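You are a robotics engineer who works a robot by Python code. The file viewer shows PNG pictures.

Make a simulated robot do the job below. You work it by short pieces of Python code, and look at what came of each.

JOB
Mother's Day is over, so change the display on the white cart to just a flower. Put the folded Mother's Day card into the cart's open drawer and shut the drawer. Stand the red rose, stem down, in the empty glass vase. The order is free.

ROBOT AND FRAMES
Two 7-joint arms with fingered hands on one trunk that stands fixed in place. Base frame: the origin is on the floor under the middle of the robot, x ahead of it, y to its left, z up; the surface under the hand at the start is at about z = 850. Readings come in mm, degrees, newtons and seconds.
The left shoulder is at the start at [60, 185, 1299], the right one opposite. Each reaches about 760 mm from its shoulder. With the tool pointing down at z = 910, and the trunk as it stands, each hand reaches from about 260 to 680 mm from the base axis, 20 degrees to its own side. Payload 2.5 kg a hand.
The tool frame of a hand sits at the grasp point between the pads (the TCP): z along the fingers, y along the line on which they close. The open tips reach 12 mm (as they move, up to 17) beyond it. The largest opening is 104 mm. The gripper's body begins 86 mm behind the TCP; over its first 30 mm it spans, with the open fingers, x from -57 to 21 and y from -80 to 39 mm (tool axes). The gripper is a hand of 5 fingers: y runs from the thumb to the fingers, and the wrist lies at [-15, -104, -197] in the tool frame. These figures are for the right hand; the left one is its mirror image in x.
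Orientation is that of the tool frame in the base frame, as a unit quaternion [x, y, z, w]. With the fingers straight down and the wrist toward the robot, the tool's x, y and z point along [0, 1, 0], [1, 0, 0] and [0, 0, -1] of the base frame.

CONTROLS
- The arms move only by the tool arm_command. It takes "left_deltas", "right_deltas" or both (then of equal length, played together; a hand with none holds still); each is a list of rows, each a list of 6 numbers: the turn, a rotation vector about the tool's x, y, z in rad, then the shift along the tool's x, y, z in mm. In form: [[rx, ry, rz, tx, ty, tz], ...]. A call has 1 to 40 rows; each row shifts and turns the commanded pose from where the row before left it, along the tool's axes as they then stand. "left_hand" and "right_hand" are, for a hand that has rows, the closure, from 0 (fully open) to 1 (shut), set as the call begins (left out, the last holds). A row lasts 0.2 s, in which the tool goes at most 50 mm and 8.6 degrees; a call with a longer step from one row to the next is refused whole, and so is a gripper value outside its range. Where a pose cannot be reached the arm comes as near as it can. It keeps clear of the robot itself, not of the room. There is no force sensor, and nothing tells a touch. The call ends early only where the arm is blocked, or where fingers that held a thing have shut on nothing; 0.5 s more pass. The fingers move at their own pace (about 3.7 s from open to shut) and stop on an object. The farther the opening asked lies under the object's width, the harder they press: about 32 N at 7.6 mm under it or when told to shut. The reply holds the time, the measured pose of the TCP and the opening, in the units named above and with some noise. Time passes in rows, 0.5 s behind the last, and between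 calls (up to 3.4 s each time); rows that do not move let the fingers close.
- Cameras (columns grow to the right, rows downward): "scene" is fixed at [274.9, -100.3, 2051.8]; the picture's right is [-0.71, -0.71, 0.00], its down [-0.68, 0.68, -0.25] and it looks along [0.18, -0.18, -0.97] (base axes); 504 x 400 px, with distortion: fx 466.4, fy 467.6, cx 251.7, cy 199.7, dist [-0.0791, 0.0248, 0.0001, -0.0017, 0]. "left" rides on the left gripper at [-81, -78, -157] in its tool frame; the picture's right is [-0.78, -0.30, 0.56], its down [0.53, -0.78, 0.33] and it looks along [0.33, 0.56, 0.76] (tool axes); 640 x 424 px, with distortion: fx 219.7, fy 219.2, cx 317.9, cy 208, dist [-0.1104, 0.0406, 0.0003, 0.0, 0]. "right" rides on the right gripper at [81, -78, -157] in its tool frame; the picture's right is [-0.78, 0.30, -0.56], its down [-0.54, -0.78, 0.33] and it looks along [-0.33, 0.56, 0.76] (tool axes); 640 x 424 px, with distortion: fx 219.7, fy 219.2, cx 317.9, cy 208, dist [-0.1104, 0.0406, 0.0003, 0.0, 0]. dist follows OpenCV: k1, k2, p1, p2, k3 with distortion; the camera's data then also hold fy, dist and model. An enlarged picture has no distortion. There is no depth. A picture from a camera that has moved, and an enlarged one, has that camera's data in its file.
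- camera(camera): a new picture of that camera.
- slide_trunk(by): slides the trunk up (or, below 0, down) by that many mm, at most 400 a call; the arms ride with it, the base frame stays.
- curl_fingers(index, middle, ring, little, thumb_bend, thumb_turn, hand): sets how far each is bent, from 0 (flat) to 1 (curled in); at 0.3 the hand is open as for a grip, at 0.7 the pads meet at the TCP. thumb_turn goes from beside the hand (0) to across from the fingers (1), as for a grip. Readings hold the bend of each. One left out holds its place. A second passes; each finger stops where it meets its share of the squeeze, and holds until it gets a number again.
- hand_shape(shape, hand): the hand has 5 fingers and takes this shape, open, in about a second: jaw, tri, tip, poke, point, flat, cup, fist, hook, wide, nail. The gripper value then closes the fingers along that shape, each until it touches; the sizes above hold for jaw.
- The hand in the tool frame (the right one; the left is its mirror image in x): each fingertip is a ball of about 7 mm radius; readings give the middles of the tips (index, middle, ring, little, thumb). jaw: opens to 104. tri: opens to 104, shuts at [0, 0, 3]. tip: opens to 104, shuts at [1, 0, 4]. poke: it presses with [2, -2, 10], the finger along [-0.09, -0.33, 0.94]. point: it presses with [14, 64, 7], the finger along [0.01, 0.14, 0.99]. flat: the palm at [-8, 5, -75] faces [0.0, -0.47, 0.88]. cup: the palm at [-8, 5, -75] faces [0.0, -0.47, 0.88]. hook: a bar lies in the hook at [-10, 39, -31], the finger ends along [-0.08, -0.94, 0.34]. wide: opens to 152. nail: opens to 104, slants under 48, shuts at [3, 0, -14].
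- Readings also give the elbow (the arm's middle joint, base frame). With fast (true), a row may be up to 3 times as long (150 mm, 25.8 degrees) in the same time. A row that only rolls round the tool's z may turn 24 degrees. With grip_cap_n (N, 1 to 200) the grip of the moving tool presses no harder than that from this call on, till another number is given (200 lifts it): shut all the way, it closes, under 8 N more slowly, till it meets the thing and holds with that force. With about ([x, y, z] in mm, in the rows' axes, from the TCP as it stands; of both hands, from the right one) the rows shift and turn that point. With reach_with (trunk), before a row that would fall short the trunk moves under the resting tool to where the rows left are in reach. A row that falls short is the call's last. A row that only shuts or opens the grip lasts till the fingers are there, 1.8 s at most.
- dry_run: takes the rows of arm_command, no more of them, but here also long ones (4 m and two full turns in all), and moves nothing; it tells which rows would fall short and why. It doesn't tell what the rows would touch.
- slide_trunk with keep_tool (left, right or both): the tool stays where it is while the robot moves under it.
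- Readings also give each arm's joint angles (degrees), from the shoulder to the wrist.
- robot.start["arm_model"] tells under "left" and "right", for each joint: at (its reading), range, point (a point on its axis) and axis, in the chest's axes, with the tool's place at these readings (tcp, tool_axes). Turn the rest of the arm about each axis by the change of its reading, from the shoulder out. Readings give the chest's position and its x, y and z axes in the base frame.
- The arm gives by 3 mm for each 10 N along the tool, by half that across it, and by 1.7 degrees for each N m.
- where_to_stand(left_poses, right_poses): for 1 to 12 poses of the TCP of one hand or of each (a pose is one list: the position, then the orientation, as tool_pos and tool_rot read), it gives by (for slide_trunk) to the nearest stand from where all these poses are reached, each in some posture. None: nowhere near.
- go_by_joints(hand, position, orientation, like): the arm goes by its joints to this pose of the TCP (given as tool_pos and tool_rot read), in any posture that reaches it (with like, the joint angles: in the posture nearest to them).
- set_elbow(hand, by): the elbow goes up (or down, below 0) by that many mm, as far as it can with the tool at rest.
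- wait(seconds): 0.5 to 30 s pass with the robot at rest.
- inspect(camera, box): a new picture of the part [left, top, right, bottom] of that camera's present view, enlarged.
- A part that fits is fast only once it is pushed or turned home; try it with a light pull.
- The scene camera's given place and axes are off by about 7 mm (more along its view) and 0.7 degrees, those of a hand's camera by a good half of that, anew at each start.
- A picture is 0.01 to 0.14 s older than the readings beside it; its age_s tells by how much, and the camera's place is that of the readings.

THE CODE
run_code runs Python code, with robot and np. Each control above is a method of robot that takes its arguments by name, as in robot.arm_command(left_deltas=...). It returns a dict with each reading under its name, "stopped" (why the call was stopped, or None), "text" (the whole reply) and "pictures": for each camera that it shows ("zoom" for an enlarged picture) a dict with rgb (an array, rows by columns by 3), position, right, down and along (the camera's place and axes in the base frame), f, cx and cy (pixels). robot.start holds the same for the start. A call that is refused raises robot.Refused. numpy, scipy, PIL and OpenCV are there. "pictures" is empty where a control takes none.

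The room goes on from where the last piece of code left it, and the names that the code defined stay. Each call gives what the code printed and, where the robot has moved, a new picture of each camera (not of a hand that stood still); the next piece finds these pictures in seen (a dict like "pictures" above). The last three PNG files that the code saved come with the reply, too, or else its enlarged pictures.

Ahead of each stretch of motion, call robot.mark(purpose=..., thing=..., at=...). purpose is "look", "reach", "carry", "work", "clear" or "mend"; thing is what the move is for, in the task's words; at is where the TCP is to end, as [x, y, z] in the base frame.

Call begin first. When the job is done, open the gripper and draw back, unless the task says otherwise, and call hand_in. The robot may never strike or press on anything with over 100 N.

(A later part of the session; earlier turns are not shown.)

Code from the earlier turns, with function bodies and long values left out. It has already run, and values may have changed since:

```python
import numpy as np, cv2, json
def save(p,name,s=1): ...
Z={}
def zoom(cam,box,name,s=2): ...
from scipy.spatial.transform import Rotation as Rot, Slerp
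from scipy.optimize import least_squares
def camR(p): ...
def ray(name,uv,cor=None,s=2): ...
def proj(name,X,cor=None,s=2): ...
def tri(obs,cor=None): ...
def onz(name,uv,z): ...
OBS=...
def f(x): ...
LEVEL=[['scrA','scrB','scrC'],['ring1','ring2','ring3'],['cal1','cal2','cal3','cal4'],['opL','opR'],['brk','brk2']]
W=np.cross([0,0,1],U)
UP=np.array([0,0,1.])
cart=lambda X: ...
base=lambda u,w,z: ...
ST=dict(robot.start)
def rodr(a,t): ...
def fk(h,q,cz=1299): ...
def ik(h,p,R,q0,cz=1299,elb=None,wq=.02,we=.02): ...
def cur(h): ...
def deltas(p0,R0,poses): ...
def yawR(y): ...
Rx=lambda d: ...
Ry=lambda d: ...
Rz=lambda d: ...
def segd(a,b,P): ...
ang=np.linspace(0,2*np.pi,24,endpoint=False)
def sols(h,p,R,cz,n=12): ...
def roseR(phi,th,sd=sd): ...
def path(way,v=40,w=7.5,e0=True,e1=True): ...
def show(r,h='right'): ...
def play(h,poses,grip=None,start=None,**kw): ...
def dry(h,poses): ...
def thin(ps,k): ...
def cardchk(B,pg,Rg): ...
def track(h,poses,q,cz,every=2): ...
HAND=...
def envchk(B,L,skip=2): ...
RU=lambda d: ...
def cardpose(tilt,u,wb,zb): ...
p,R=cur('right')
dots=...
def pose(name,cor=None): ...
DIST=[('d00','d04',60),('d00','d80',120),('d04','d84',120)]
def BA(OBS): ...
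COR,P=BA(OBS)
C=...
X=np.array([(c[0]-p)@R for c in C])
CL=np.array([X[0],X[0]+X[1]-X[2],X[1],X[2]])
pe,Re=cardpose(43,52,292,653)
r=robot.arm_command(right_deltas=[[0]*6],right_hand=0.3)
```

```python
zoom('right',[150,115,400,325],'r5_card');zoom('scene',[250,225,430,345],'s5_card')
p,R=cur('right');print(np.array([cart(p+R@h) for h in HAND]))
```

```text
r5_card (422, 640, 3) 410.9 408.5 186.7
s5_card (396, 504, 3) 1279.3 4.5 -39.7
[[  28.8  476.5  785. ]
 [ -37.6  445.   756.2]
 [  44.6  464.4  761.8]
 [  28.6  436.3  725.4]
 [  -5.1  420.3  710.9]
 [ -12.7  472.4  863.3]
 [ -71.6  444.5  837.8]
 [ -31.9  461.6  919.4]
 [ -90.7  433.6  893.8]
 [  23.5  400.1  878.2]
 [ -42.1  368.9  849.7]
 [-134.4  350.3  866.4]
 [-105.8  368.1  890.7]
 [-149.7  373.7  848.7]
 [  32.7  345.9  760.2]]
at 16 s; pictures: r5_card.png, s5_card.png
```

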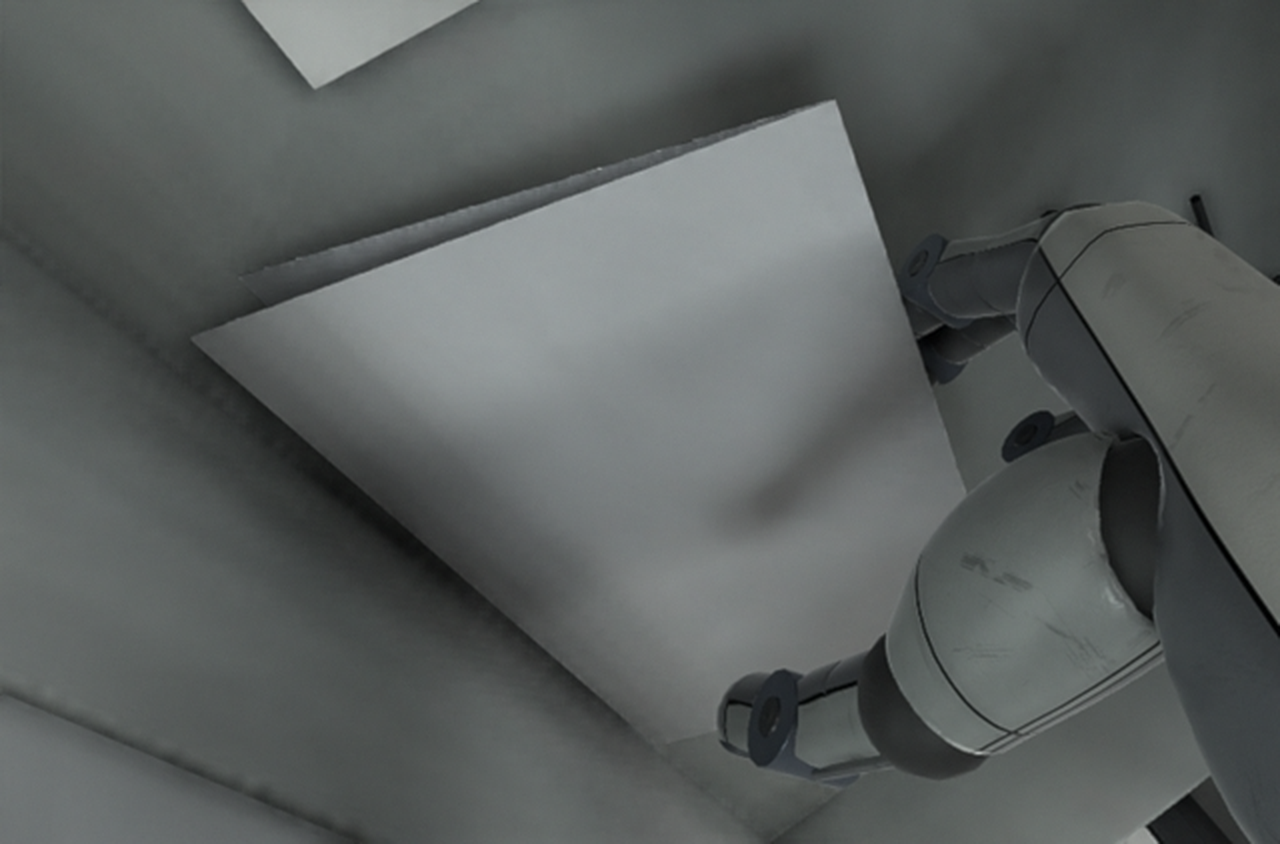

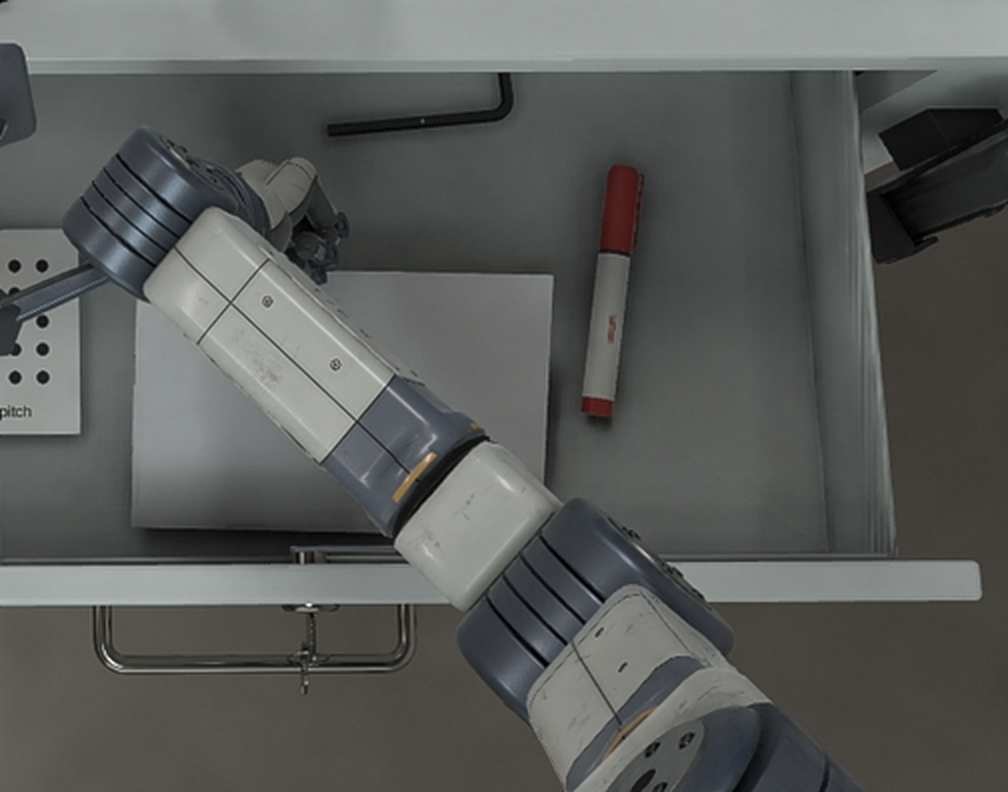

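```python
print('card edge',cart(onz('s5_card',(553,275),712)),cart(onz('r5_card',(835,99),712)),[cart(p+R@t) for t in ST['right_fingertips']])
s=least_squares(f,[400,-430,1050,50]);RIM=s.x;print('rim',RIM)
VP=np.array([[RIM[0]+r_*np.cos(a),RIM[1]+r_*np.sin(a),z] for z,r_ in [(855,42),(900,44),(940,37),(975,27),(1010,24),(1050,30),(1070,38),(1088,47)] for a in ang])
sd=P['stemend']-P['calyx'];Ls=np.linalg.norm(sd);sd/=Ls
def roseR(phi,th):
    y=np.cross(sd,UP);y/=np.linalg.norm(y);z=np.cross(sd,y);return np.array([sd,y,z]).T@Rx(-th)@Ry(phi)
Rr=roseR(23,35);pr=P['calyx']+55*sd-2*Rr[:,2]
w=pr+Rr@[-15,-104,-197];print(pr,w,np.linalg.norm(w[:2]-[60,-185]))
for cz in (1000,1040):
    for q,pts in sols('right',pr,Rr,cz,8): print(cz,q,pts[3],round(segd(pts[3],pts[5],VP)))
ft=np.array([0,44,4.]);F=p+R@ft
R1=RU(20)@R;p1=F+38*W+2*UP-R1@ft
R2=RU(30)@R;p2=F+36*W+90*UP-R2@ft
R3=RU(45)@R;p3=base(0,400,930)
ph=pr+(1299-1020)*UP
sl=Slerp([0,1],Rot.from_matrix([R3,Rr]));print('turn',np.degrees((Rot.from_matrix(R3).inv()*Rot.from_matrix(Rr)).magnitude()))
E=path([(p,R),(p1,R1),(p2,R2),(p3,R3),(base(-130,560,1090),sl(.6).as_matrix()),(ph,Rr)],v=45)
envchk(E,np.vstack([HAND,[[0,70,0],[0,-60,0]]]),0);dry('right',E);qh=track('right',E,ST['right_joint angles'],1299)
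```

```text
card edge [165.3 412.4 712. ] [-47.7 419.9 712. ] [array([ 23.8, 401.7, 697.1]), array([ 38.1, 408.1, 704.6]), array([ 21.7, 411.1, 782.1]), array([ 27.9, 418.1, 791. ]), array([ 34.4, 341.1, 761. ])]
rim [ 401.8 -407.7 1085.8   46.4]
[ 718.2 -439.   879.6] [ 555.9 -317.   972.5] 513.1926478374793
1000 [ 67.3  14.5   3.7  38.6 -40.1 -44.   55.9] [ 308.5 -253.8  917.5] 89
1000 [  67.4   12.9    8.1   38.5  136.7   43.  -125.7] [ 310.  -248.3  917.6] 92
1000 [ 70.1   5.5  30.8  38.5 -60.3 -36.6  46.4] [ 317.6 -221.3  925. ] 106
1000 [ 71.2   3.9  36.4  38.6 -64.6 -34.8  44.8] [ 319.3 -215.3  928.5] 109
1000 [ 71.5  27.3 -38.2  38.6 -11.7 -50.2  73.2] [ 297.8 -298.1  937.2] 66
1000 [  83.5   -3.7   80.1   38.5   74.2   19.8 -137.8] [ 329.4 -187.   972.9] 123
1000 [ 85.9  33.7 -87.3  38.5  17.6 -49.4  92. ] [ 295.1 -318.4  984.2] 63
1000 [ 97.8  -0.6 124.6  38.6 161.6 -11.9  92.6] [ 329.2 -198.5 1025.4] 126
1040 [ 64.3  16.   -1.7  35.3 -40.5 -41.   64.5] [ 302.7 -258.9  945.5] 88
1040 [ 65.7   8.5  22.8  35.3 -58.6 -34.9  56.1] [ 310.  -232.5  947.6] 101
1040 [ 66.6   6.7  28.9  35.3 -63.4 -33.1  54.4] [ 312.  -226.2  950. ] 105
1040 [ 67.4   5.4  33.8  35.3 -67.3 -31.7  53.1] [ 313.6 -221.5  952.5] 107
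1040 [ 69.7   2.6  45.1  35.4 -76.6 -28.2  50.7] [ 317.2 -211.5  959.7] 112
1040 [ 67.7  25.4 -35.4  35.3 -17.8 -46.1  77.6] [ 296.3 -290.6  960.7] 74
1040 [ 70.6   1.8  49.2  35.3 -80.4 -26.8  50.3] [ 318.5 -208.4  963. ] 114
1040 [ 69.   26.9 -41.8  35.3 -13.6 -46.6  80.2] [ 295.8 -295.2  965.5] 72
turn 55.72451752726516
clear vase 38 top 10 front 62
every row is in reach
right fingertips at the last pose, as now bent (base frame): [[750.0, -465.0, 1178.0], [737.0, -477.0, 1174.0], [671.0, -434.0, 1190.0], [659.0, -440.0, 1191.0], [703.0, -411.0, 1127.0]]
0 [ 247.8 -291.5  729.5] [  2.2  12.3  -3.9  69.2  -5.4 -86.2  25. ] 0.0 elb [  90.3 -241.4 1035.9] vase 130
2 [ 262.  -305.7  723. ] [ -1.1  12.   -6.6  72.4 -14.5 -79.9  34.5] 0.0 elb [  74.6 -238.8 1034.1] vase 141
4 [ 261.  -305.5  774.5] [-10.3  12.1  -8.6  92.3 -24.6 -86.5  40.5] 0.0 elb [  32.  -238.7 1035.1] vase 148
6 [ 265.4 -294.7  860.4] [-14.4  12.1 -12.6 112.7 -35.1 -99.3  39.5] 0.0 elb [  13.2 -237.2 1037.5] vase 136
8 [ 288.2 -283.2  943. ] [  -9.6   11.5  -18.1  124.7  -45.7 -110.    34.4] 0.0 elb [  34.5 -232.6 1033.7] vase 132
10 [ 345.6 -287.3 1007.4] [   1.4   11.1  -16.3  128.4  -45.7 -111.5   30.4] 0.0 elb [  85.7 -231.7 1033.6] vase 109
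12 [ 417.9 -294.7 1055.2] [  13.    10.3  -12.3  123.9  -41.4 -106.1   31.7] 0.0 elb [ 139.2 -229.2 1043.9] vase 75
14 [ 495.2 -306.  1093.3] [ 23.9   9.8  -8.9 113.3 -37.3 -96.6  36.5] 0.0 elb [ 186.3 -228.1 1063.4] vase 91
16 [ 571.  -335.1 1124. ] [ 34.3  11.3  -5.5  98.  -33.5 -84.   42.2] 0.0 elb [ 226.  -236.1 1091.3] vase 139
18 [ 641.7 -380.  1146. ] [ 45.5  14.1  -3.   77.6 -31.1 -68.4  48.4] 0.0 elb [ 260.8 -250.  1129.5] vase 147
20 [ 693.3 -419.1 1156. ] [ 56.9  16.3  -2.9  54.9 -32.5 -53.5  55.3] 0.0 elb [ 288.2 -259.6 1173.9] vase 146
22 [ 718.2 -439.  1158.6] [ 65.6  17.   -4.3  37.3 -36.3 -43.7  62.1] 0.0 elb [ 303.8 -262.7 1210.5] vase 158
at 16 s; pictures: scene
```

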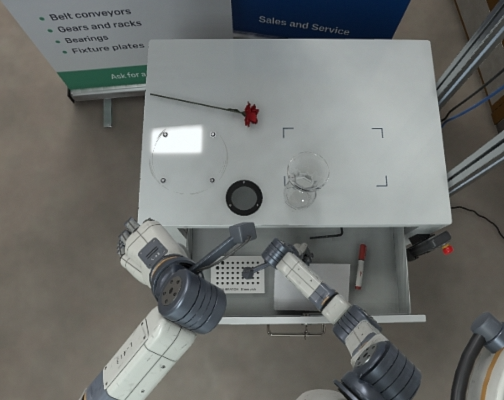

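```python
pl,Rl=cur('left');dz=1299-1160
for u,yw in ((-150,15),(-180,12),(-220,10)):
    Rpush=Rz(-yw)@yawR(W)@Rx(-45)
    pa=base(u,215,778+dz);pb=base(u,488,778+dz)
    L=path([(pl,Rl),(np.array([395,20,1130.]),Slerp([0,1],Rot.from_matrix([Rl,Rpush]))(.55).as_matrix()),(pa,Rpush)],v=45)
    L2=path([(pa,Rpush),(pb,Rpush)],v=40)
    print(u,len(L),len(L2),'cam',pa+Rpush@[-81,-78,-157]);dry('left',L+L2)
track('left',L+L2,ST['left_joint angles'],1299)
# insertion
ax=np.cross(sd,-UP);Rv=Rot.from_rotvec(ax/np.linalg.norm(ax)*np.arccos(-sd[2])).as_matrix()@Rr
for cz in (1100,1200,1300):
  for yw in (0,20,40,60):
    Ri=Rz(yw)@Rv;print('cz',cz,'yaw',yw,'wrist off',Ri@[-15,-104,-197])
    for z in (1330,1100):
        pi=np.r_[RIM[:2],z];q,e,pts=ik('right',pi,Ri,qh,cz);print('   ',z,q,round(e,1),pts[3])
```

```text
-150 14 10 cam [104.9  57.3 972.9]
every row is in reach
left fingertips at the last pose, as now bent (base frame): [[467.0, -281.0, 957.0], [483.0, -274.0, 956.0], [496.0, -263.0, 960.0], [502.0, -242.0, 971.0], [431.0, -205.0, 874.0]]
-180 14 10 cam [120.9  70.4 972.9]
every row is in reach
left fingertips at the last pose, as now bent (base frame): [[490.0, -259.0, 956.0], [505.0, -250.0, 956.0], [519.0, -239.0, 960.0], [523.0, -218.0, 971.0], [450.0, -185.0, 874.0]]
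-220 13 10 cam [146.   93.1 972.9]
every row is in reach
left fingertips at the last pose, as now bent (base frame): [[520.0, -230.0, 956.0], [535.0, -221.0, 956.0], [548.0, -210.0, 960.0], [551.0, -188.0, 971.0], [477.0, -158.0, 874.0]]
0 [ 433.8  -69.2 1304.9] [ 114.6    7.2  -75.2   89.7   75.9 -100.5   78.1] 0.0 elb [ 303.7  199.5 1416. ] vase 365
2 [ 424.6  -24.5 1248.9] [104.9  25.8 -76.7 117.4  65.5 -90.   80.4] 0.0 elb [ 302.   284.8 1368.3] vase 373
4 [ 407.1   13.1 1174.8] [ 90.1  46.3 -83.2 138.7  42.4 -72.   78.4] 0.0 elb [ 261.   366.4 1301.8] vase 384
6 [ 382.7   19.9 1090.4] [ 66.9  58.9 -92.9 142.5   2.6 -49.5  79.9] 0.0 elb [ 203.8  405.8 1236.6] vase 381
8 [ 350.2   16.6 1007.8] [ 40.4  61.2 -91.4 130.8 -45.7 -29.7  98.8] 0.0 elb [ 155.2  412.  1186.3] vase 389
10 [321.8   9.  946.3] [ 32.7  56.4 -96.2 116.  -90.6 -29.8 131.9] 0.0 elb [ 147.9  398.8 1158. ] vase 383
12 [307.6   3.3 917. ] [  32.6   52.2 -101.5  107.7 -104.2  -35.3  142.4] 0.0 elb [ 154.2  386.4 1144.5] vase 378
14 [337.2 -26.4 917. ] [ 34.3  45.8 -98.4 103.7 -98.7 -31.3 140. ] 0.0 elb [ 171.8  364.7 1130.1] vase 343
16 [389.6 -78.9 917. ] [ 38.   33.6 -94.5  93.1 -92.4 -25.7 138.5] 0.0 elb [ 204.   317.8 1112.1] vase 286
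18 [ 442.2 -131.6  917. ] [ 43.2  20.2 -93.8  77.6 -93.1 -22.3 145. ] 0.0 elb [ 237.1  259.5 1108.2] vase 236
20 [ 481.3 -170.8  917. ] [ 48.7   8.6 -97.7  61.3 -98.5 -23.  158.4] 0.0 elb [ 260.9  205.7 1118.7] vase 207
22 [ 500.5 -190.   917. ] [  51.6    1.6 -101.7   50.7 -102.2  -24.6  168.4] 0.0 elb [ 269.3  173.  1127.7] vase 196
cz 1100 yaw 0 wrist off [-17.7 203.2  90.8]
    1330 [ 101.5   12.8  -14.8   70.3  -54.9 -114.   -61.5] 0.0 [ 315.2 -239.8 1171.9]
    1100 [  52.6   15.5   -7.5  110.   -57.5 -114.   -51.8] 0.0 [ 279.3 -254.5  957.3]
cz 1100 yaw 20 wrist off [-86.1 184.9  90.8]
    1330 [  98.8   11.    -4.2   87.1  -45.9 -114.   -78.2] 0.0 [ 319.1 -234.9 1160.4]
    1100 [  47.1   19.9   -1.8  126.7  -36.5 -114.   -60.3] 0.0 [ 259.8 -276.4  941.8]
cz 1100 yaw 40 wrist off [-144.2  144.3   90.8]
    1330 [ 101.8    3.5   12.9   95.9  -42.  -114.   -98.8] 0.0 [ 319.5 -205.8 1174.3]
    1100 [  42.4   24.7   11.9  137.2   -7.7 -114.   -66.5] 0.1 [ 238.7 -301.7  933.5]
cz 1100 yaw 60 wrist off [-184.8   86.3   90.8]
    1330 [ 114.7   -6.4   36.4   96.7  -47.3 -114.  -123.9] 0.1 [ 298.2 -166.8 1227.4]
    1100 [ 18.2  54.6  31.8 138.2  42.7 -95.1 -47.1] 0.0 [ 122.2 -411.2  964.9]
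cz 1200 yaw 0 wrist off [-17.7 203.2  90.8]
    1330 [  79.1   12.1   -8.    93.5  -61.1 -114.   -63.8] 0.0 [ 323.6 -238.8 1169.5]
    1100 [  34.7   22.1  -11.8  113.4  -49.8 -114.   -32.1] 0.0 [ 219.5 -282.7 1004.3]
cz 1200 yaw 20 wrist off [-86.1 184.9  90.8]
    1330 [  77.1   10.1    0.4  109.2  -47.9 -114.   -79.5] 0.0 [ 323.6 -232.6 1160.4]
    1100 [  26.1   40.4  -12.4  130.5  -21.4 -112.5  -25. ] 0.1 [ 169.3 -356.7 1021.5]
cz 1200 yaw 40 wrist off [-144.2  144.3   90.8]
    1330 [  81.7    0.7   17.2  118.3  -40.  -114.  -102.5] 0.1 [ 329.8 -194.3 1180.1]
    1100 [  2.   68.5   4.  141.6   9.3 -92.6  -6.3] 0.0 [  83.4 -436.7 1103.1]
cz 1200 yaw 60 wrist off [-184.8   86.3   90.8]
    1330 [ 101.   -12.7   43.3  119.1  -45.6 -114.  -135.8] 0.1 [ 318.8 -139.1 1264.9]
    1100 [-17.8  48.1  38.4 142.7  30.  -69.4 -41.7] 0.0 [  22.7 -394.2 1032.3]
cz 1300 yaw 0 wrist off [-17.7 203.2  90.8]
    1330 [  58.6   14.2   -7.1  107.4  -59.1 -114.   -55.9] 0.0 [ 294.2 -248.9 1180.1]
    1100 [ 18.8  13.6  -6.4 108.5 -56.  -99.4 -19.5] 0.0 [ 163.7 -246.5 1057.6]
cz 1300 yaw 20 wrist off [-86.1 184.9  90.8]
    1330 [  54.3   16.1   -0.4  123.8  -40.4 -114.   -67.4] 0.0 [ 282.4 -259.6 1164.8]
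    1100 [  8.8  39.6 -15.4 125.  -28.7 -99.6  -8.9] 0.1 [ 111.3 -353.1 1094.1]
cz 1300 yaw 40 wrist off [-144.2  144.3   90.8]
    1330 [  54.9    9.9   16.1  134.   -22.5 -114.   -86.7] 0.1 [ 287.8 -237.  1163.2]
    1100 [ -7.3  73.1 -15.2 135.3  -9.9 -83.   15.5] 0.1 [  68.6 -441.9 1214.9]
cz 1300 yaw 60 wrist off [-184.8   86.3   90.8]
    1330 [ 28.5  58.9  26.5 134.9  46.  -99.  -45.6] 0.0 [ 138.5 -420.9 1192.8]
    1100 [ 22.4 103.3 -61.3 136.3 -21.9 -55.2  44.6] 0.0 [  51.7 -451.8 1345.4]
at 16 s; pictures: scene
```

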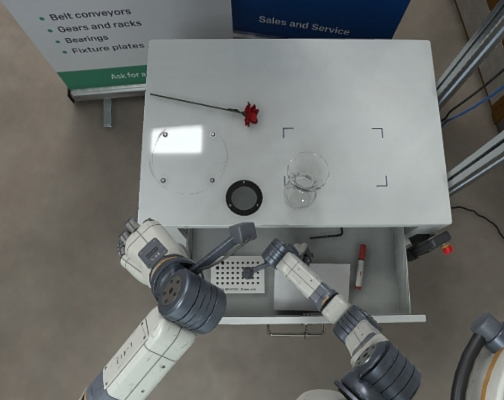

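```python
CZ2=1055
ph=pr+(1299-CZ2)*UP-45*Rr[:,2]
E=path([(p,R),(p1,R1),(p2,R2),(p3,R3),(base(-135,560,1090),sl(.6).as_matrix()),(ph,Rr)],v=45)
Rpush=Rz(-12)@yawR(W)@Rx(-45);pa=base(-165,212,775+dz)
for v in np.arange(45,15,-.5):
    L=path([(pl,Rl),(np.array([395,35,1130.]),Slerp([0,1],Rot.from_matrix([Rl,Rpush]))(.55).as_matrix()),(pa,Rpush)],v=v,w=7.5*v/45)
    if len(L)>=len(E): break
print(len(E),len(L))
HR=np.vstack([HAND,[[0,70,0],[0,-60,0],[0,0,10],[-15,-104,-197]]]);HL=HR*[-1,1,1]
print([round(np.linalg.norm((a[0]+HR@a[1].T)[:,None]-(b[0]+HL@b[1].T)[None],axis=2).min()) for a,b in zip(E,L)])
envchk(E,HR,0)
dR=deltas(*cur('right'),E);dL=deltas(*cur('left'),L)
print(robot.dry_run(right_deltas=dR,left_deltas=dL)['text'])
print(np.array([cart(a+b@ft) for a,b in E[:8]]))
```

```text
22 22
[419, 413, 403, 382, 339, 299, 260, 219, 177, 141, 114, 99, 111, 150, 199, 248, 297, 345, 380, 408, 427, 438]
clear vase 39 top 11 front 62
every row is in reach
left fingertips at the last pose, as now bent (base frame): [[285.0, -73.0, 953.0], [300.0, -65.0, 953.0], [313.0, -54.0, 957.0], [317.0, -33.0, 968.0], [245.0, 0.0, 871.0]]
right fingertips at the last pose, as now bent (base frame): [[726.0, -451.0, 1179.0], [713.0, -463.0, 1175.0], [647.0, -421.0, 1190.0], [634.0, -426.0, 1192.0], [679.0, -397.0, 1128.0]]
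[[ 30.4 413.2 698.6]
 [ 30.4 426.4 697.5]
 [ 30.4 439.5 699.9]
 [ 30.6 443.4 716.3]
 [ 30.9 441.9 763.7]
 [ 28.4 440.6 811.4]
 [ 18.6 439.4 858.6]
 [  5.8 440.7 904.8]]
at 16 s; pictures: scene
```

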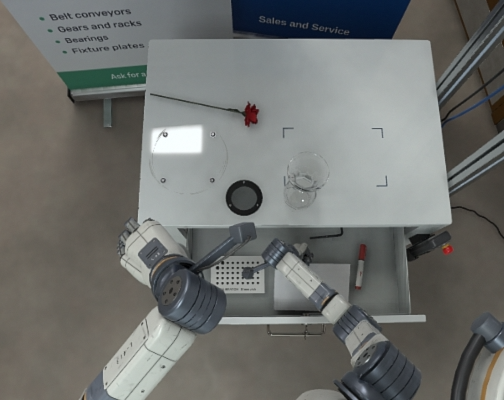

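```python
E1=path([(p,R),(p1,R1),(p2,R2),(p3,R3)],v=40,w=6)
envchk(E1,HR,0)
robot.mark(purpose='clear',thing="folded Mother's Day card",at=p3.round(1).tolist())
r=play('right',E1)
zoom('scene',[170,200,430,350],'s6_drawer')
```

```text
clear vase 60 top 10 front 62
stopped None | t 18.3 chest [-0.1, 0.0, 1298.9]
  tool_pos [284.1, -284.1, 929.5]
  tool_rot [0.877, 0.389, -0.252, 0.127]
  width 73.8
  bend [0.42, 0.42, 0.95, 0.96, 0.42, 0.99]
  fingertips [[8.2, 44.2, 4.6], [-9.1, 43.0, 4.0], [-24.8, -6.5, -55.9], [-35.3, -8.1, -62.2], [0.2, -44.2, 3.0]]
  joint angles [-10.4, 11.8, -17.6, 122.7, -43.8, -108.9, 35.4]
  elbow [28.5, -234.0, 1037.5]
["right joints allow a turn about the tool's z of: [40.0, -270.0]"]
s6_drawer (396, 504, 3) 888.8 156.8 51.7
at 18 s; pictures: scene, right, s6_drawer.png
```

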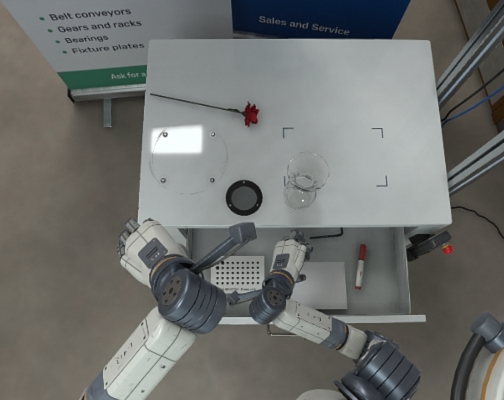

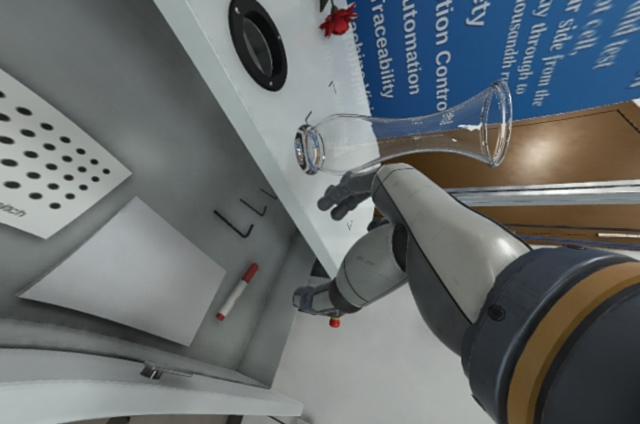

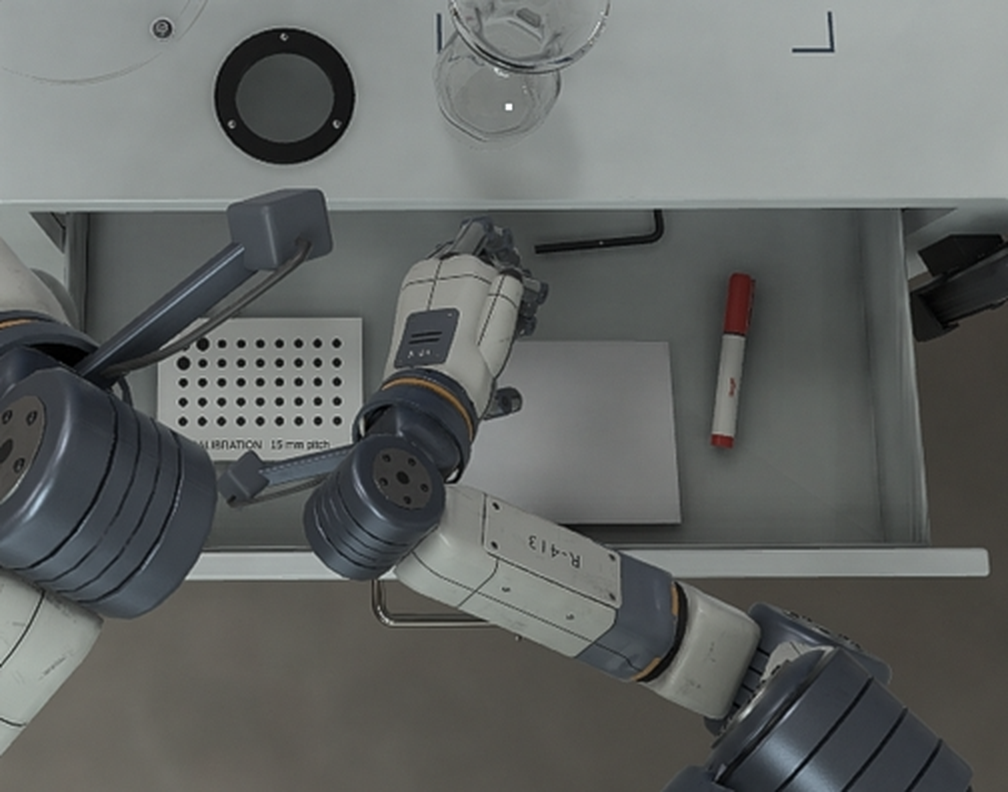

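```python
zoom('right',[285,65,525,185],'r6_vase');zoom('right',[305,0,375,45],'r6_rose')
p,R=cur('right');sl=Slerp([0,1],Rot.from_matrix([R,Rr]))
def matchlen(way,n):
    for v in np.arange(49,10,-.25):
        L=path(way,v=v,w=8.3*v/49)
        if len(L)>=n: return L
E=path([(p,R),(base(-150,530,1070),sl(.55).as_matrix()),(ph,Rr)],v=40)
L=matchlen([(pl,Rl),(np.array([390,45,1130.]),Slerp([0,1],Rot.from_matrix([Rl,Rpush]))(.55).as_matrix()),(pa,Rpush)],len(E))
print(len(E),len(L))
print([round(np.linalg.norm((a[0]+HR@a[1].T)[:,None]-(b[0]+HL@b[1].T)[None],axis=2).min()) for a,b in zip(E,L)])
envchk(E,HR,0)
dR=deltas(*cur('right'),E);dL=deltas(*cur('left'),L)
print(robot.dry_run(right_deltas=dR,left_deltas=dL)['text']);track('right',E,ST['right_joint angles'],1299)
```

```text
r6_vase (422, 640, 3) 544.6 85.4 431.8
r6_rose (422, 640, 3) 1770.7 127.7 1813.7
16 16
[228, 197, 170, 145, 122, 105, 96, 127, 179, 233, 288, 339, 377, 407, 427, 438]
clear vase 49 top 94 front 140
left hand would fall short: row 8, 9, 10, 11, 12 (row 8: joint 4 at its end (1 is at the shoulder); short by 39.0 mm and 6.0 degrees; another posture of the arm reaches the last pose; with reach_with the robot looks for a place from which the rows are in reach)
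left fingertips at the last pose, as now bent (base frame): [[285.0, -73.0, 954.0], [300.0, -65.0, 954.0], [313.0, -54.0, 957.0], [317.0, -33.0, 968.0], [245.0, 0.0, 871.0]]
right fingertips at the last pose, as now bent (base frame): [[722.0, -451.0, 1185.0], [708.0, -462.0, 1180.0], [643.0, -420.0, 1195.0], [631.0, -425.0, 1197.0], [675.0, -397.0, 1133.0]]
0 [ 296.4 -281.5  939.8] [  -8.4   11.5  -17.7  123.4  -44.  -109.3   34.7] 0.0 elb [  40.3 -232.7 1033.2] vase 127
2 [ 349.2 -273.7  982.4] [   0.7    9.8  -17.7  124.   -44.6 -109.5   33.6] 0.0 elb [  82.5 -225.  1032.2] vase 115
4 [ 413.  -269.8 1029.1] [  11.6    8.   -16.5  120.6  -43.8 -106.8   34.4] 0.0 elb [ 132.8 -217.  1040.2] vase 109
6 [ 480.7 -269.1 1070.1] [  22.1    6.5  -14.8  112.7  -42.1 -100.6   38.1] 0.0 elb [ 179.  -210.5 1057.2] vase 114
8 [ 548.6 -288.5 1104.3] [ 31.3   7.3 -11.3 101.8 -38.7 -90.6  43.1] 0.0 elb [ 216.2 -215.4 1080. ] vase 143
10 [ 608.5 -332.6 1130.9] [ 39.5  10.7  -6.8  88.7 -34.3 -78.1  47.6] 0.0 elb [ 244.2 -233.  1106.5] vase 168
12 [ 658.5 -383.5 1149.1] [ 47.9  14.6  -4.   72.4 -31.6 -64.5  52. ] 0.0 elb [ 267.4 -251.8 1138.3] vase 146
14 [ 687.5 -417.  1157.4] [ 54.5  16.8  -3.2  59.  -31.5 -54.6  55.6] 0.0 elb [ 282.3 -262.2 1165.2] vase 141
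15 [ 694.3 -425.2 1159.1] [ 56.5  17.3  -3.2  55.1 -31.8 -52.   56.8] 0.0 elb [ 286.1 -264.5 1173.1] vase 142
at 18 s; pictures: scene, r6_vase.png, r6_rose.png
```

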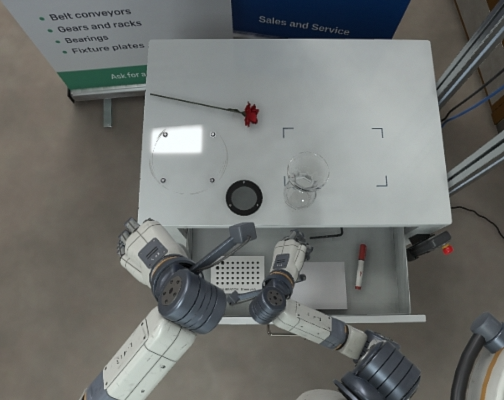

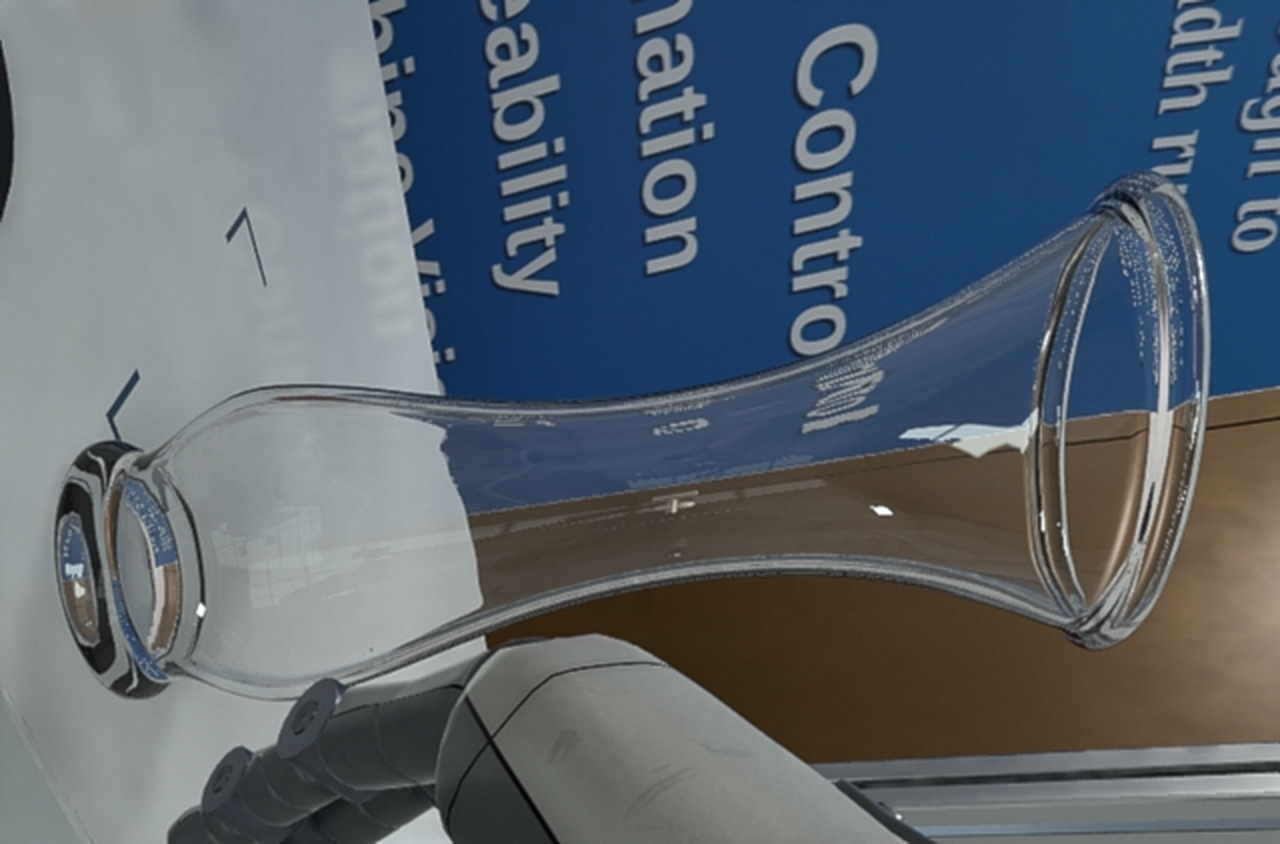

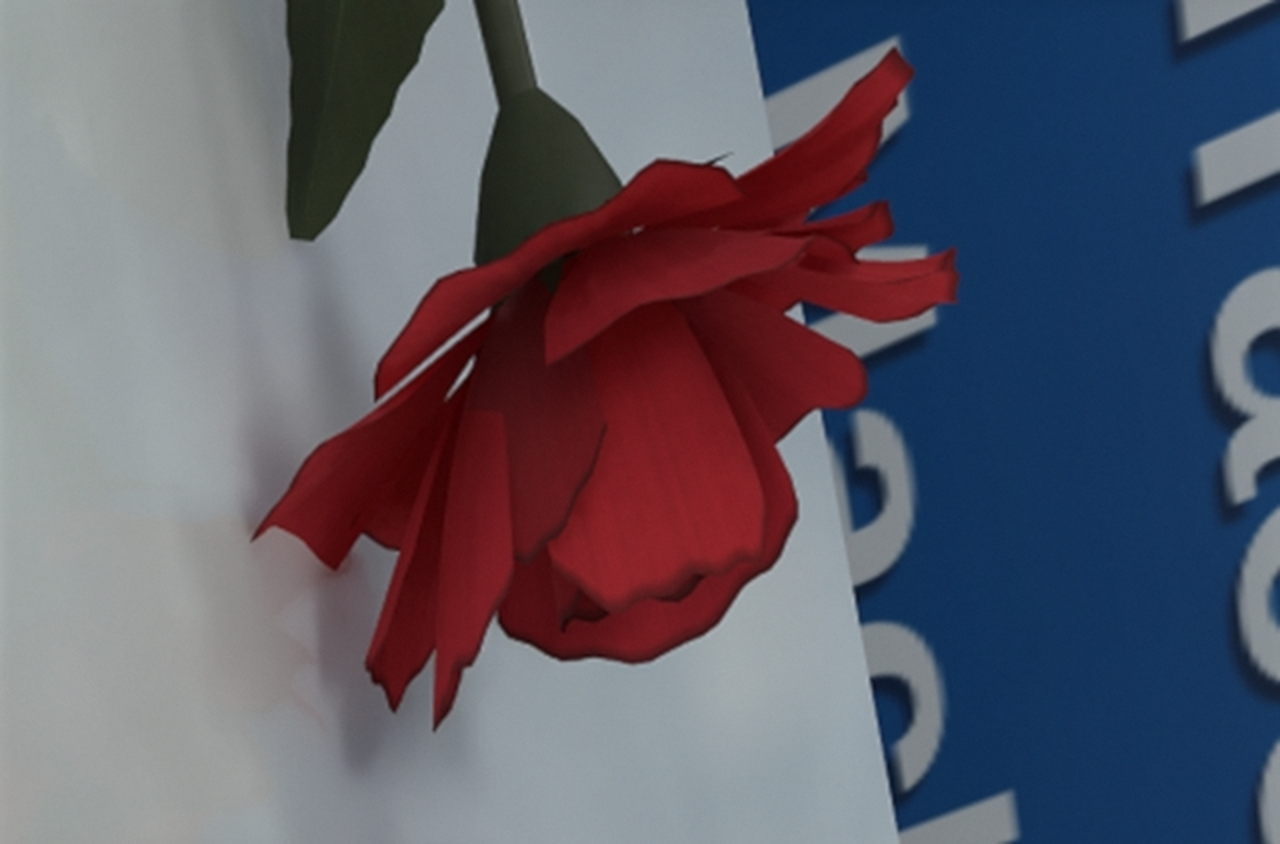

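```python
OBS['calyx']['r6_rose']=(517,97);OBS['brk']['r6_vase']=(245,205)
COR,P=BA(OBS)
for k in ('stemend','calyx','brk','opL','opR','frontLo'): print(k,P[k],cart(P[k]),tri(OBS[k])[1])
s=least_squares(f,[400,-430,1050,50]);RIM=s.x;print('rim',RIM)
for uv in [(112,440),(135,698),(150,452),(178,682),(280,385),(280,700),(600,402),(680,585),(760,370),(800,574),(900,322),(950,592),(1140,170),(1097,650),(150,565),(120,570)]:
    o,d=ray('r6_vase',uv);t=(RIM[:2]-o[:2])@d[:2]/(d[:2]@d[:2]);X=o+t*d;print(uv,round(X[2]),round(np.linalg.norm(X[:2]-RIM[:2]),1))
sd=P['stemend']-P['calyx'];Ls=np.linalg.norm(sd);sd/=Ls
top=tri({'r6_rose':(900,55),'r3_rose':(763,575)});print('top petal',top,(top[0]-P['calyx'])@sd)
top2=tri({'r6_rose':(955,275),'r3_rose':(762,615)});print('top petal2',top2,(top2[0]-P['calyx'])@sd)
for g,phi,th in ((55,23,35),(55,18,37),(50,18,37),(62,20,38)):
    R_=roseR(phi,th);p_=P['calyx']+g*sd-2*R_[:,2];w=p_+R_@[-15,-104,-197]
    print(g,phi,th,np.linalg.norm(w[:2]-[60,-185]).round(),w[2].round(),[((t[0]-p_)@R_,round(((t[0]-p_)@R_-[-8,5,-75])@[0,-.47,.88],1)) for t in (top,top2)])
L=matchlen([(pl,Rl),(np.array([425,40,1130.]),Slerp([0,1],Rot.from_matrix([Rl,Rpush]))(.55).as_matrix()),(pa,Rpush)],len(E))
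print(len(L),[round(np.linalg.norm((a[0]+HR@a[1].T)[:,None]-(b[0]+HL@b[1].T)[None],axis=2).min()) for a,b in zip(E,L)])
dL=deltas(*cur('left'),L)
print(robot.dry_run(right_deltas=dR,left_deltas=dL)['text'])
```

```text
stemend [ 905.9 -335.2  857. ] [-404.3  877.2  857. ] [0.5 0.6 0.1 0.2 0.7]
calyx [ 672.4 -468.5  881.4] [-145.   806.6  881.4] [0.3 0.8 0.3 0.3]
brk [ 568.7 -526.7  851.6] [-30.4 774.5 851.6] [0.3 0.4 0.4 0.1 0.2 0.3]
opL [ 580.3 -127.5  816.8] [-320.6  500.1  816.8] [0.1 0.1 0.2]
opR [ 113.2 -594.1  816.8] [339.6 500.4 816.8] [0.1 0.1]
frontLo [401.4  49.3 812.2] [-318.9  248.7  812.2] [0. 0.]
rim [ 401.4 -408.4 1086.2   46.4]
(112, 440) 860 37.0
(135, 698) 854 38.4
(150, 452) 871 31.8
(178, 682) 869 34.8
(280, 385) 912 41.7
(280, 700) 902 42.8
(600, 402) 991 22.4
(680, 585) 1008 23.3
(760, 370) 1025 22.8
(800, 574) 1034 23.9
(900, 322) 1052 27.1
(950, 592) 1063 31.7
(1140, 170) 1090 45.9
(1097, 650) 1089 47.2
(150, 565) 864 0.6
(120, 570) 853 0.4
top petal (array([ 661.1, -470.9,  920.7]), array([0., 0.])) -14.580387768312134
top petal2 (array([ 648.4, -482.5,  923.3]), array([0.5, 0.5])) -31.49159201863021
55 23 35 513.0 970.0 [(array([-51.1,  18.9, -55.8]), np.float64(10.3)), (array([-67.1,  22.7, -61.2]), np.float64(3.8))]
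55 18 37 519.0 968.0 [(array([-56.1,  20.1, -50.5]), np.float64(14.5)), (array([-72.6,  23.8, -54.3]), np.float64(9.4))]
50 18 37 516.0 968.0 [(array([-51.4,  20.1, -48.9]), np.float64(15.8)), (array([-67.9,  23.8, -52.8]), np.float64(10.7))]
62 20 38 519.0 962.0 [(array([-60.9,  20.7, -54.5]), np.float64(10.7)), (array([-77.3,  24.3, -58.8]), np.float64(5.1))]
16 [228, 196, 168, 141, 118, 101, 90, 115, 168, 224, 280, 335, 374, 405, 426, 438]
every row is in reach
left fingertips at the last pose, as now bent (base frame): [[285.0, -73.0, 954.0], [300.0, -65.0, 954.0], [313.0, -54.0, 957.0], [317.0, -33.0, 968.0], [245.0, 0.0, 872.0]]
right fingertips at the last pose, as now bent (base frame): [[722.0, -451.0, 1185.0], [708.0, -462.0, 1180.0], [643.0, -420.0, 1195.0], [631.0, -425.0, 1197.0], [675.0, -397.0, 1133.0]]
at 18 s; pictures: scene
```

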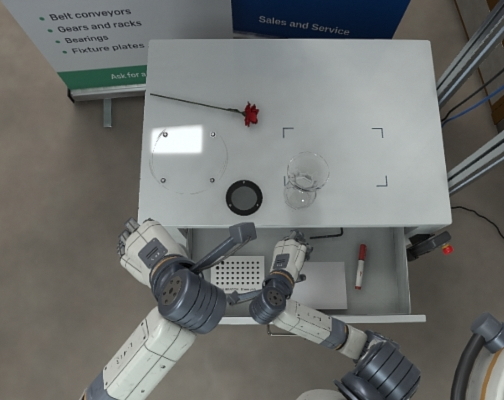

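```python
CZ2=1040;G=50
Rr=roseR(19,35);pr=P['calyx']+G*sd-2*Rr[:,2];ph=pr+(1299-CZ2)*UP-45*Rr[:,2]
sl=Slerp([0,1],Rot.from_matrix([R,Rr]))
E=path([(p,R),(base(-150,530,1075),sl(.55).as_matrix()),(ph,Rr)],v=40)
L=matchlen([(pl,Rl),(np.array([425,40,1130.]),Slerp([0,1],Rot.from_matrix([Rl,Rpush]))(.55).as_matrix()),(pa,Rpush)],len(E))
envchk(E,HR,0)
dR=deltas(*cur('right'),E);dL=deltas(*cur('left'),L)
t=robot.dry_run(right_deltas=dR,left_deltas=dL)['text'];print(t)
if t.startswith('every'):
    robot.mark(purpose='reach',thing="the cart's open drawer",at=base(-165,212,775).round(1).tolist())
    r=robot.arm_command(right_deltas=dR,left_deltas=dL,left_hand=0.92,right_hand=0.72);show(r);show(r,'left')
    for h in ('right','left'):
        pts=fk(h,ST[h+'_joint angles'],ST['chest position'][2])[2]
        print(h,[cart(x) for x in pts[3:]],[round(min(segd(pts[1]-d*UP,pts[3]-d*UP,VP),segd(pts[3]-d*UP,pts[5]-d*UP,VP))) for d in (0,60,139,200,259)])
```

```text
clear vase 50 top 94 front 140
every row is in reach
left fingertips at the last pose, as now bent (base frame): [[285.0, -73.0, 954.0], [300.0, -65.0, 954.0], [313.0, -54.0, 957.0], [317.0, -33.0, 968.0], [245.0, 0.0, 872.0]]
right fingertips at the last pose, as now bent (base frame): [[720.0, -454.0, 1198.0], [706.0, -465.0, 1195.0], [643.0, -420.0, 1211.0], [631.0, -424.0, 1213.0], [674.0, -399.0, 1147.0]]
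stopped None | t 22.0 chest [1.0, 0.2, 1299.5]
  tool_pos [691.2, -427.3, 1174.4]
  tool_rot [0.899, 0.302, 0.185, 0.258]
  width 27.2
  bend [0.59, 0.59, 0.95, 0.96, 0.6, 1.0]
  fingertips [[9.4, 20.2, 4.1], [-8.7, 21.1, 4.1], [-24.8, -6.5, -55.9], [-36.8, -7.9, -62.6], [-0.5, -23.1, 3.0]]
  joint angles [60.1, 19.0, -9.1, 52.7, -30.9, -56.4, 58.2]
  elbow [292.5, -272.0, 1188.2]
["left joints allow a turn about the tool's z of: [110.0, -80.0]", "right joints allow a turn about the tool's z of: [30.0, -90.0]"]
stopped None | t 22.0 chest [1.0, 0.2, 1299.5]
  tool_pos [265.6, -33.9, 914.7]
  tool_rot [0.886, 0.261, 0.106, 0.369]
  width 7.2
  bend [0.66, 0.67, 0.67, 0.67, 0.68, 1.0]
  fingertips [[-5.8, 11.0, 4.3], [11.0, 11.3, 4.1], [26.9, 11.8, -0.5], [41.6, 14.0, -12.2], [0.2, -11.1, 2.9]]
  joint angles [10.2, 48.0, -80.4, 110.0, -113.3, -24.1, 137.8]
  elbow [98.0, 371.5, 1108.0]
["left joints allow a turn about the tool's z of: [110.0, -80.0]", "right joints allow a turn about the tool's z of: [30.0, -90.0]"]
right [array([ -16. ,  397.4, 1188.9]), array([ -65.5,  465.8, 1202.5]), array([-171.3,  591. , 1268.8]), array([-170.1,  643.6, 1252.7])] [152, 108, 78, 95, 92]
left [array([-332.4, -194.5, 1107.8]), array([-304.6, -132.8, 1055.4]), array([-225. ,    6. ,  980.3]), array([-213.5,   59.3,  972.8])] [573, 568, 569, 574, 585]
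at 22 s; pictures: scene, right, left
```

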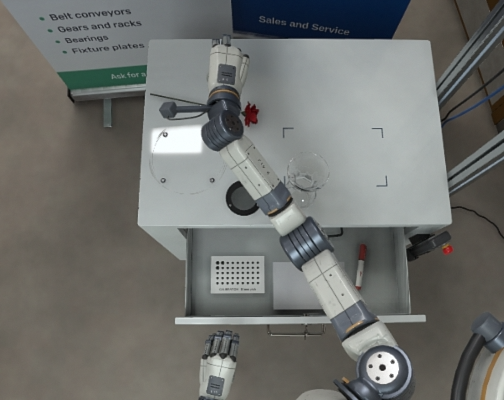

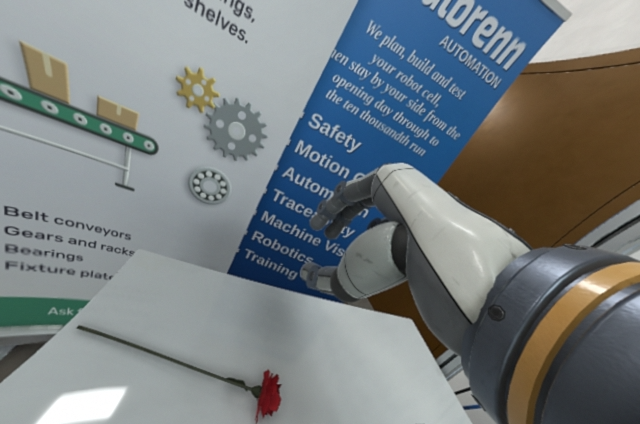

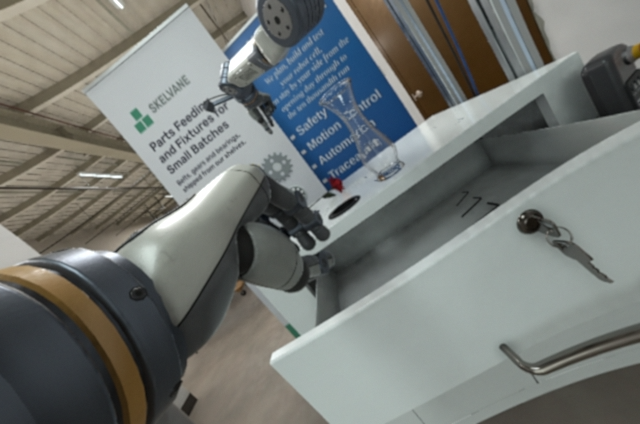

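```python
z=zoom('scene',[220,140,370,300],'s7_arm')
im=cv2.resize(z['rgb'],None,fx=2,fy=2,interpolation=cv2.INTER_CUBIC)
for zz,c in ((1195,(255,0,0)),):
    pts=proj('s7_arm',np.array([[RIM[0]+47*np.cos(a),RIM[1]+47*np.sin(a),zz] for a in ang]));cv2.polylines(im,[pts.round().astype(np.int32)],True,c,1)
save(im,'s7_arm.png')
zoom('right',[60,305,300,424],'r7_rose');zoom('left',[195,0,420,200],'l7_arm')
```

```text
s7_arm (396, 504, 3) 1145.9 144.2 147.4
r7_rose (422, 640, 3) 544.9 685.1 -201.5
l7_arm (422, 640, 3) 426.7 341.7 438.0
at 22 s; pictures: s7_arm.png, r7_rose.png, l7_arm.png
```

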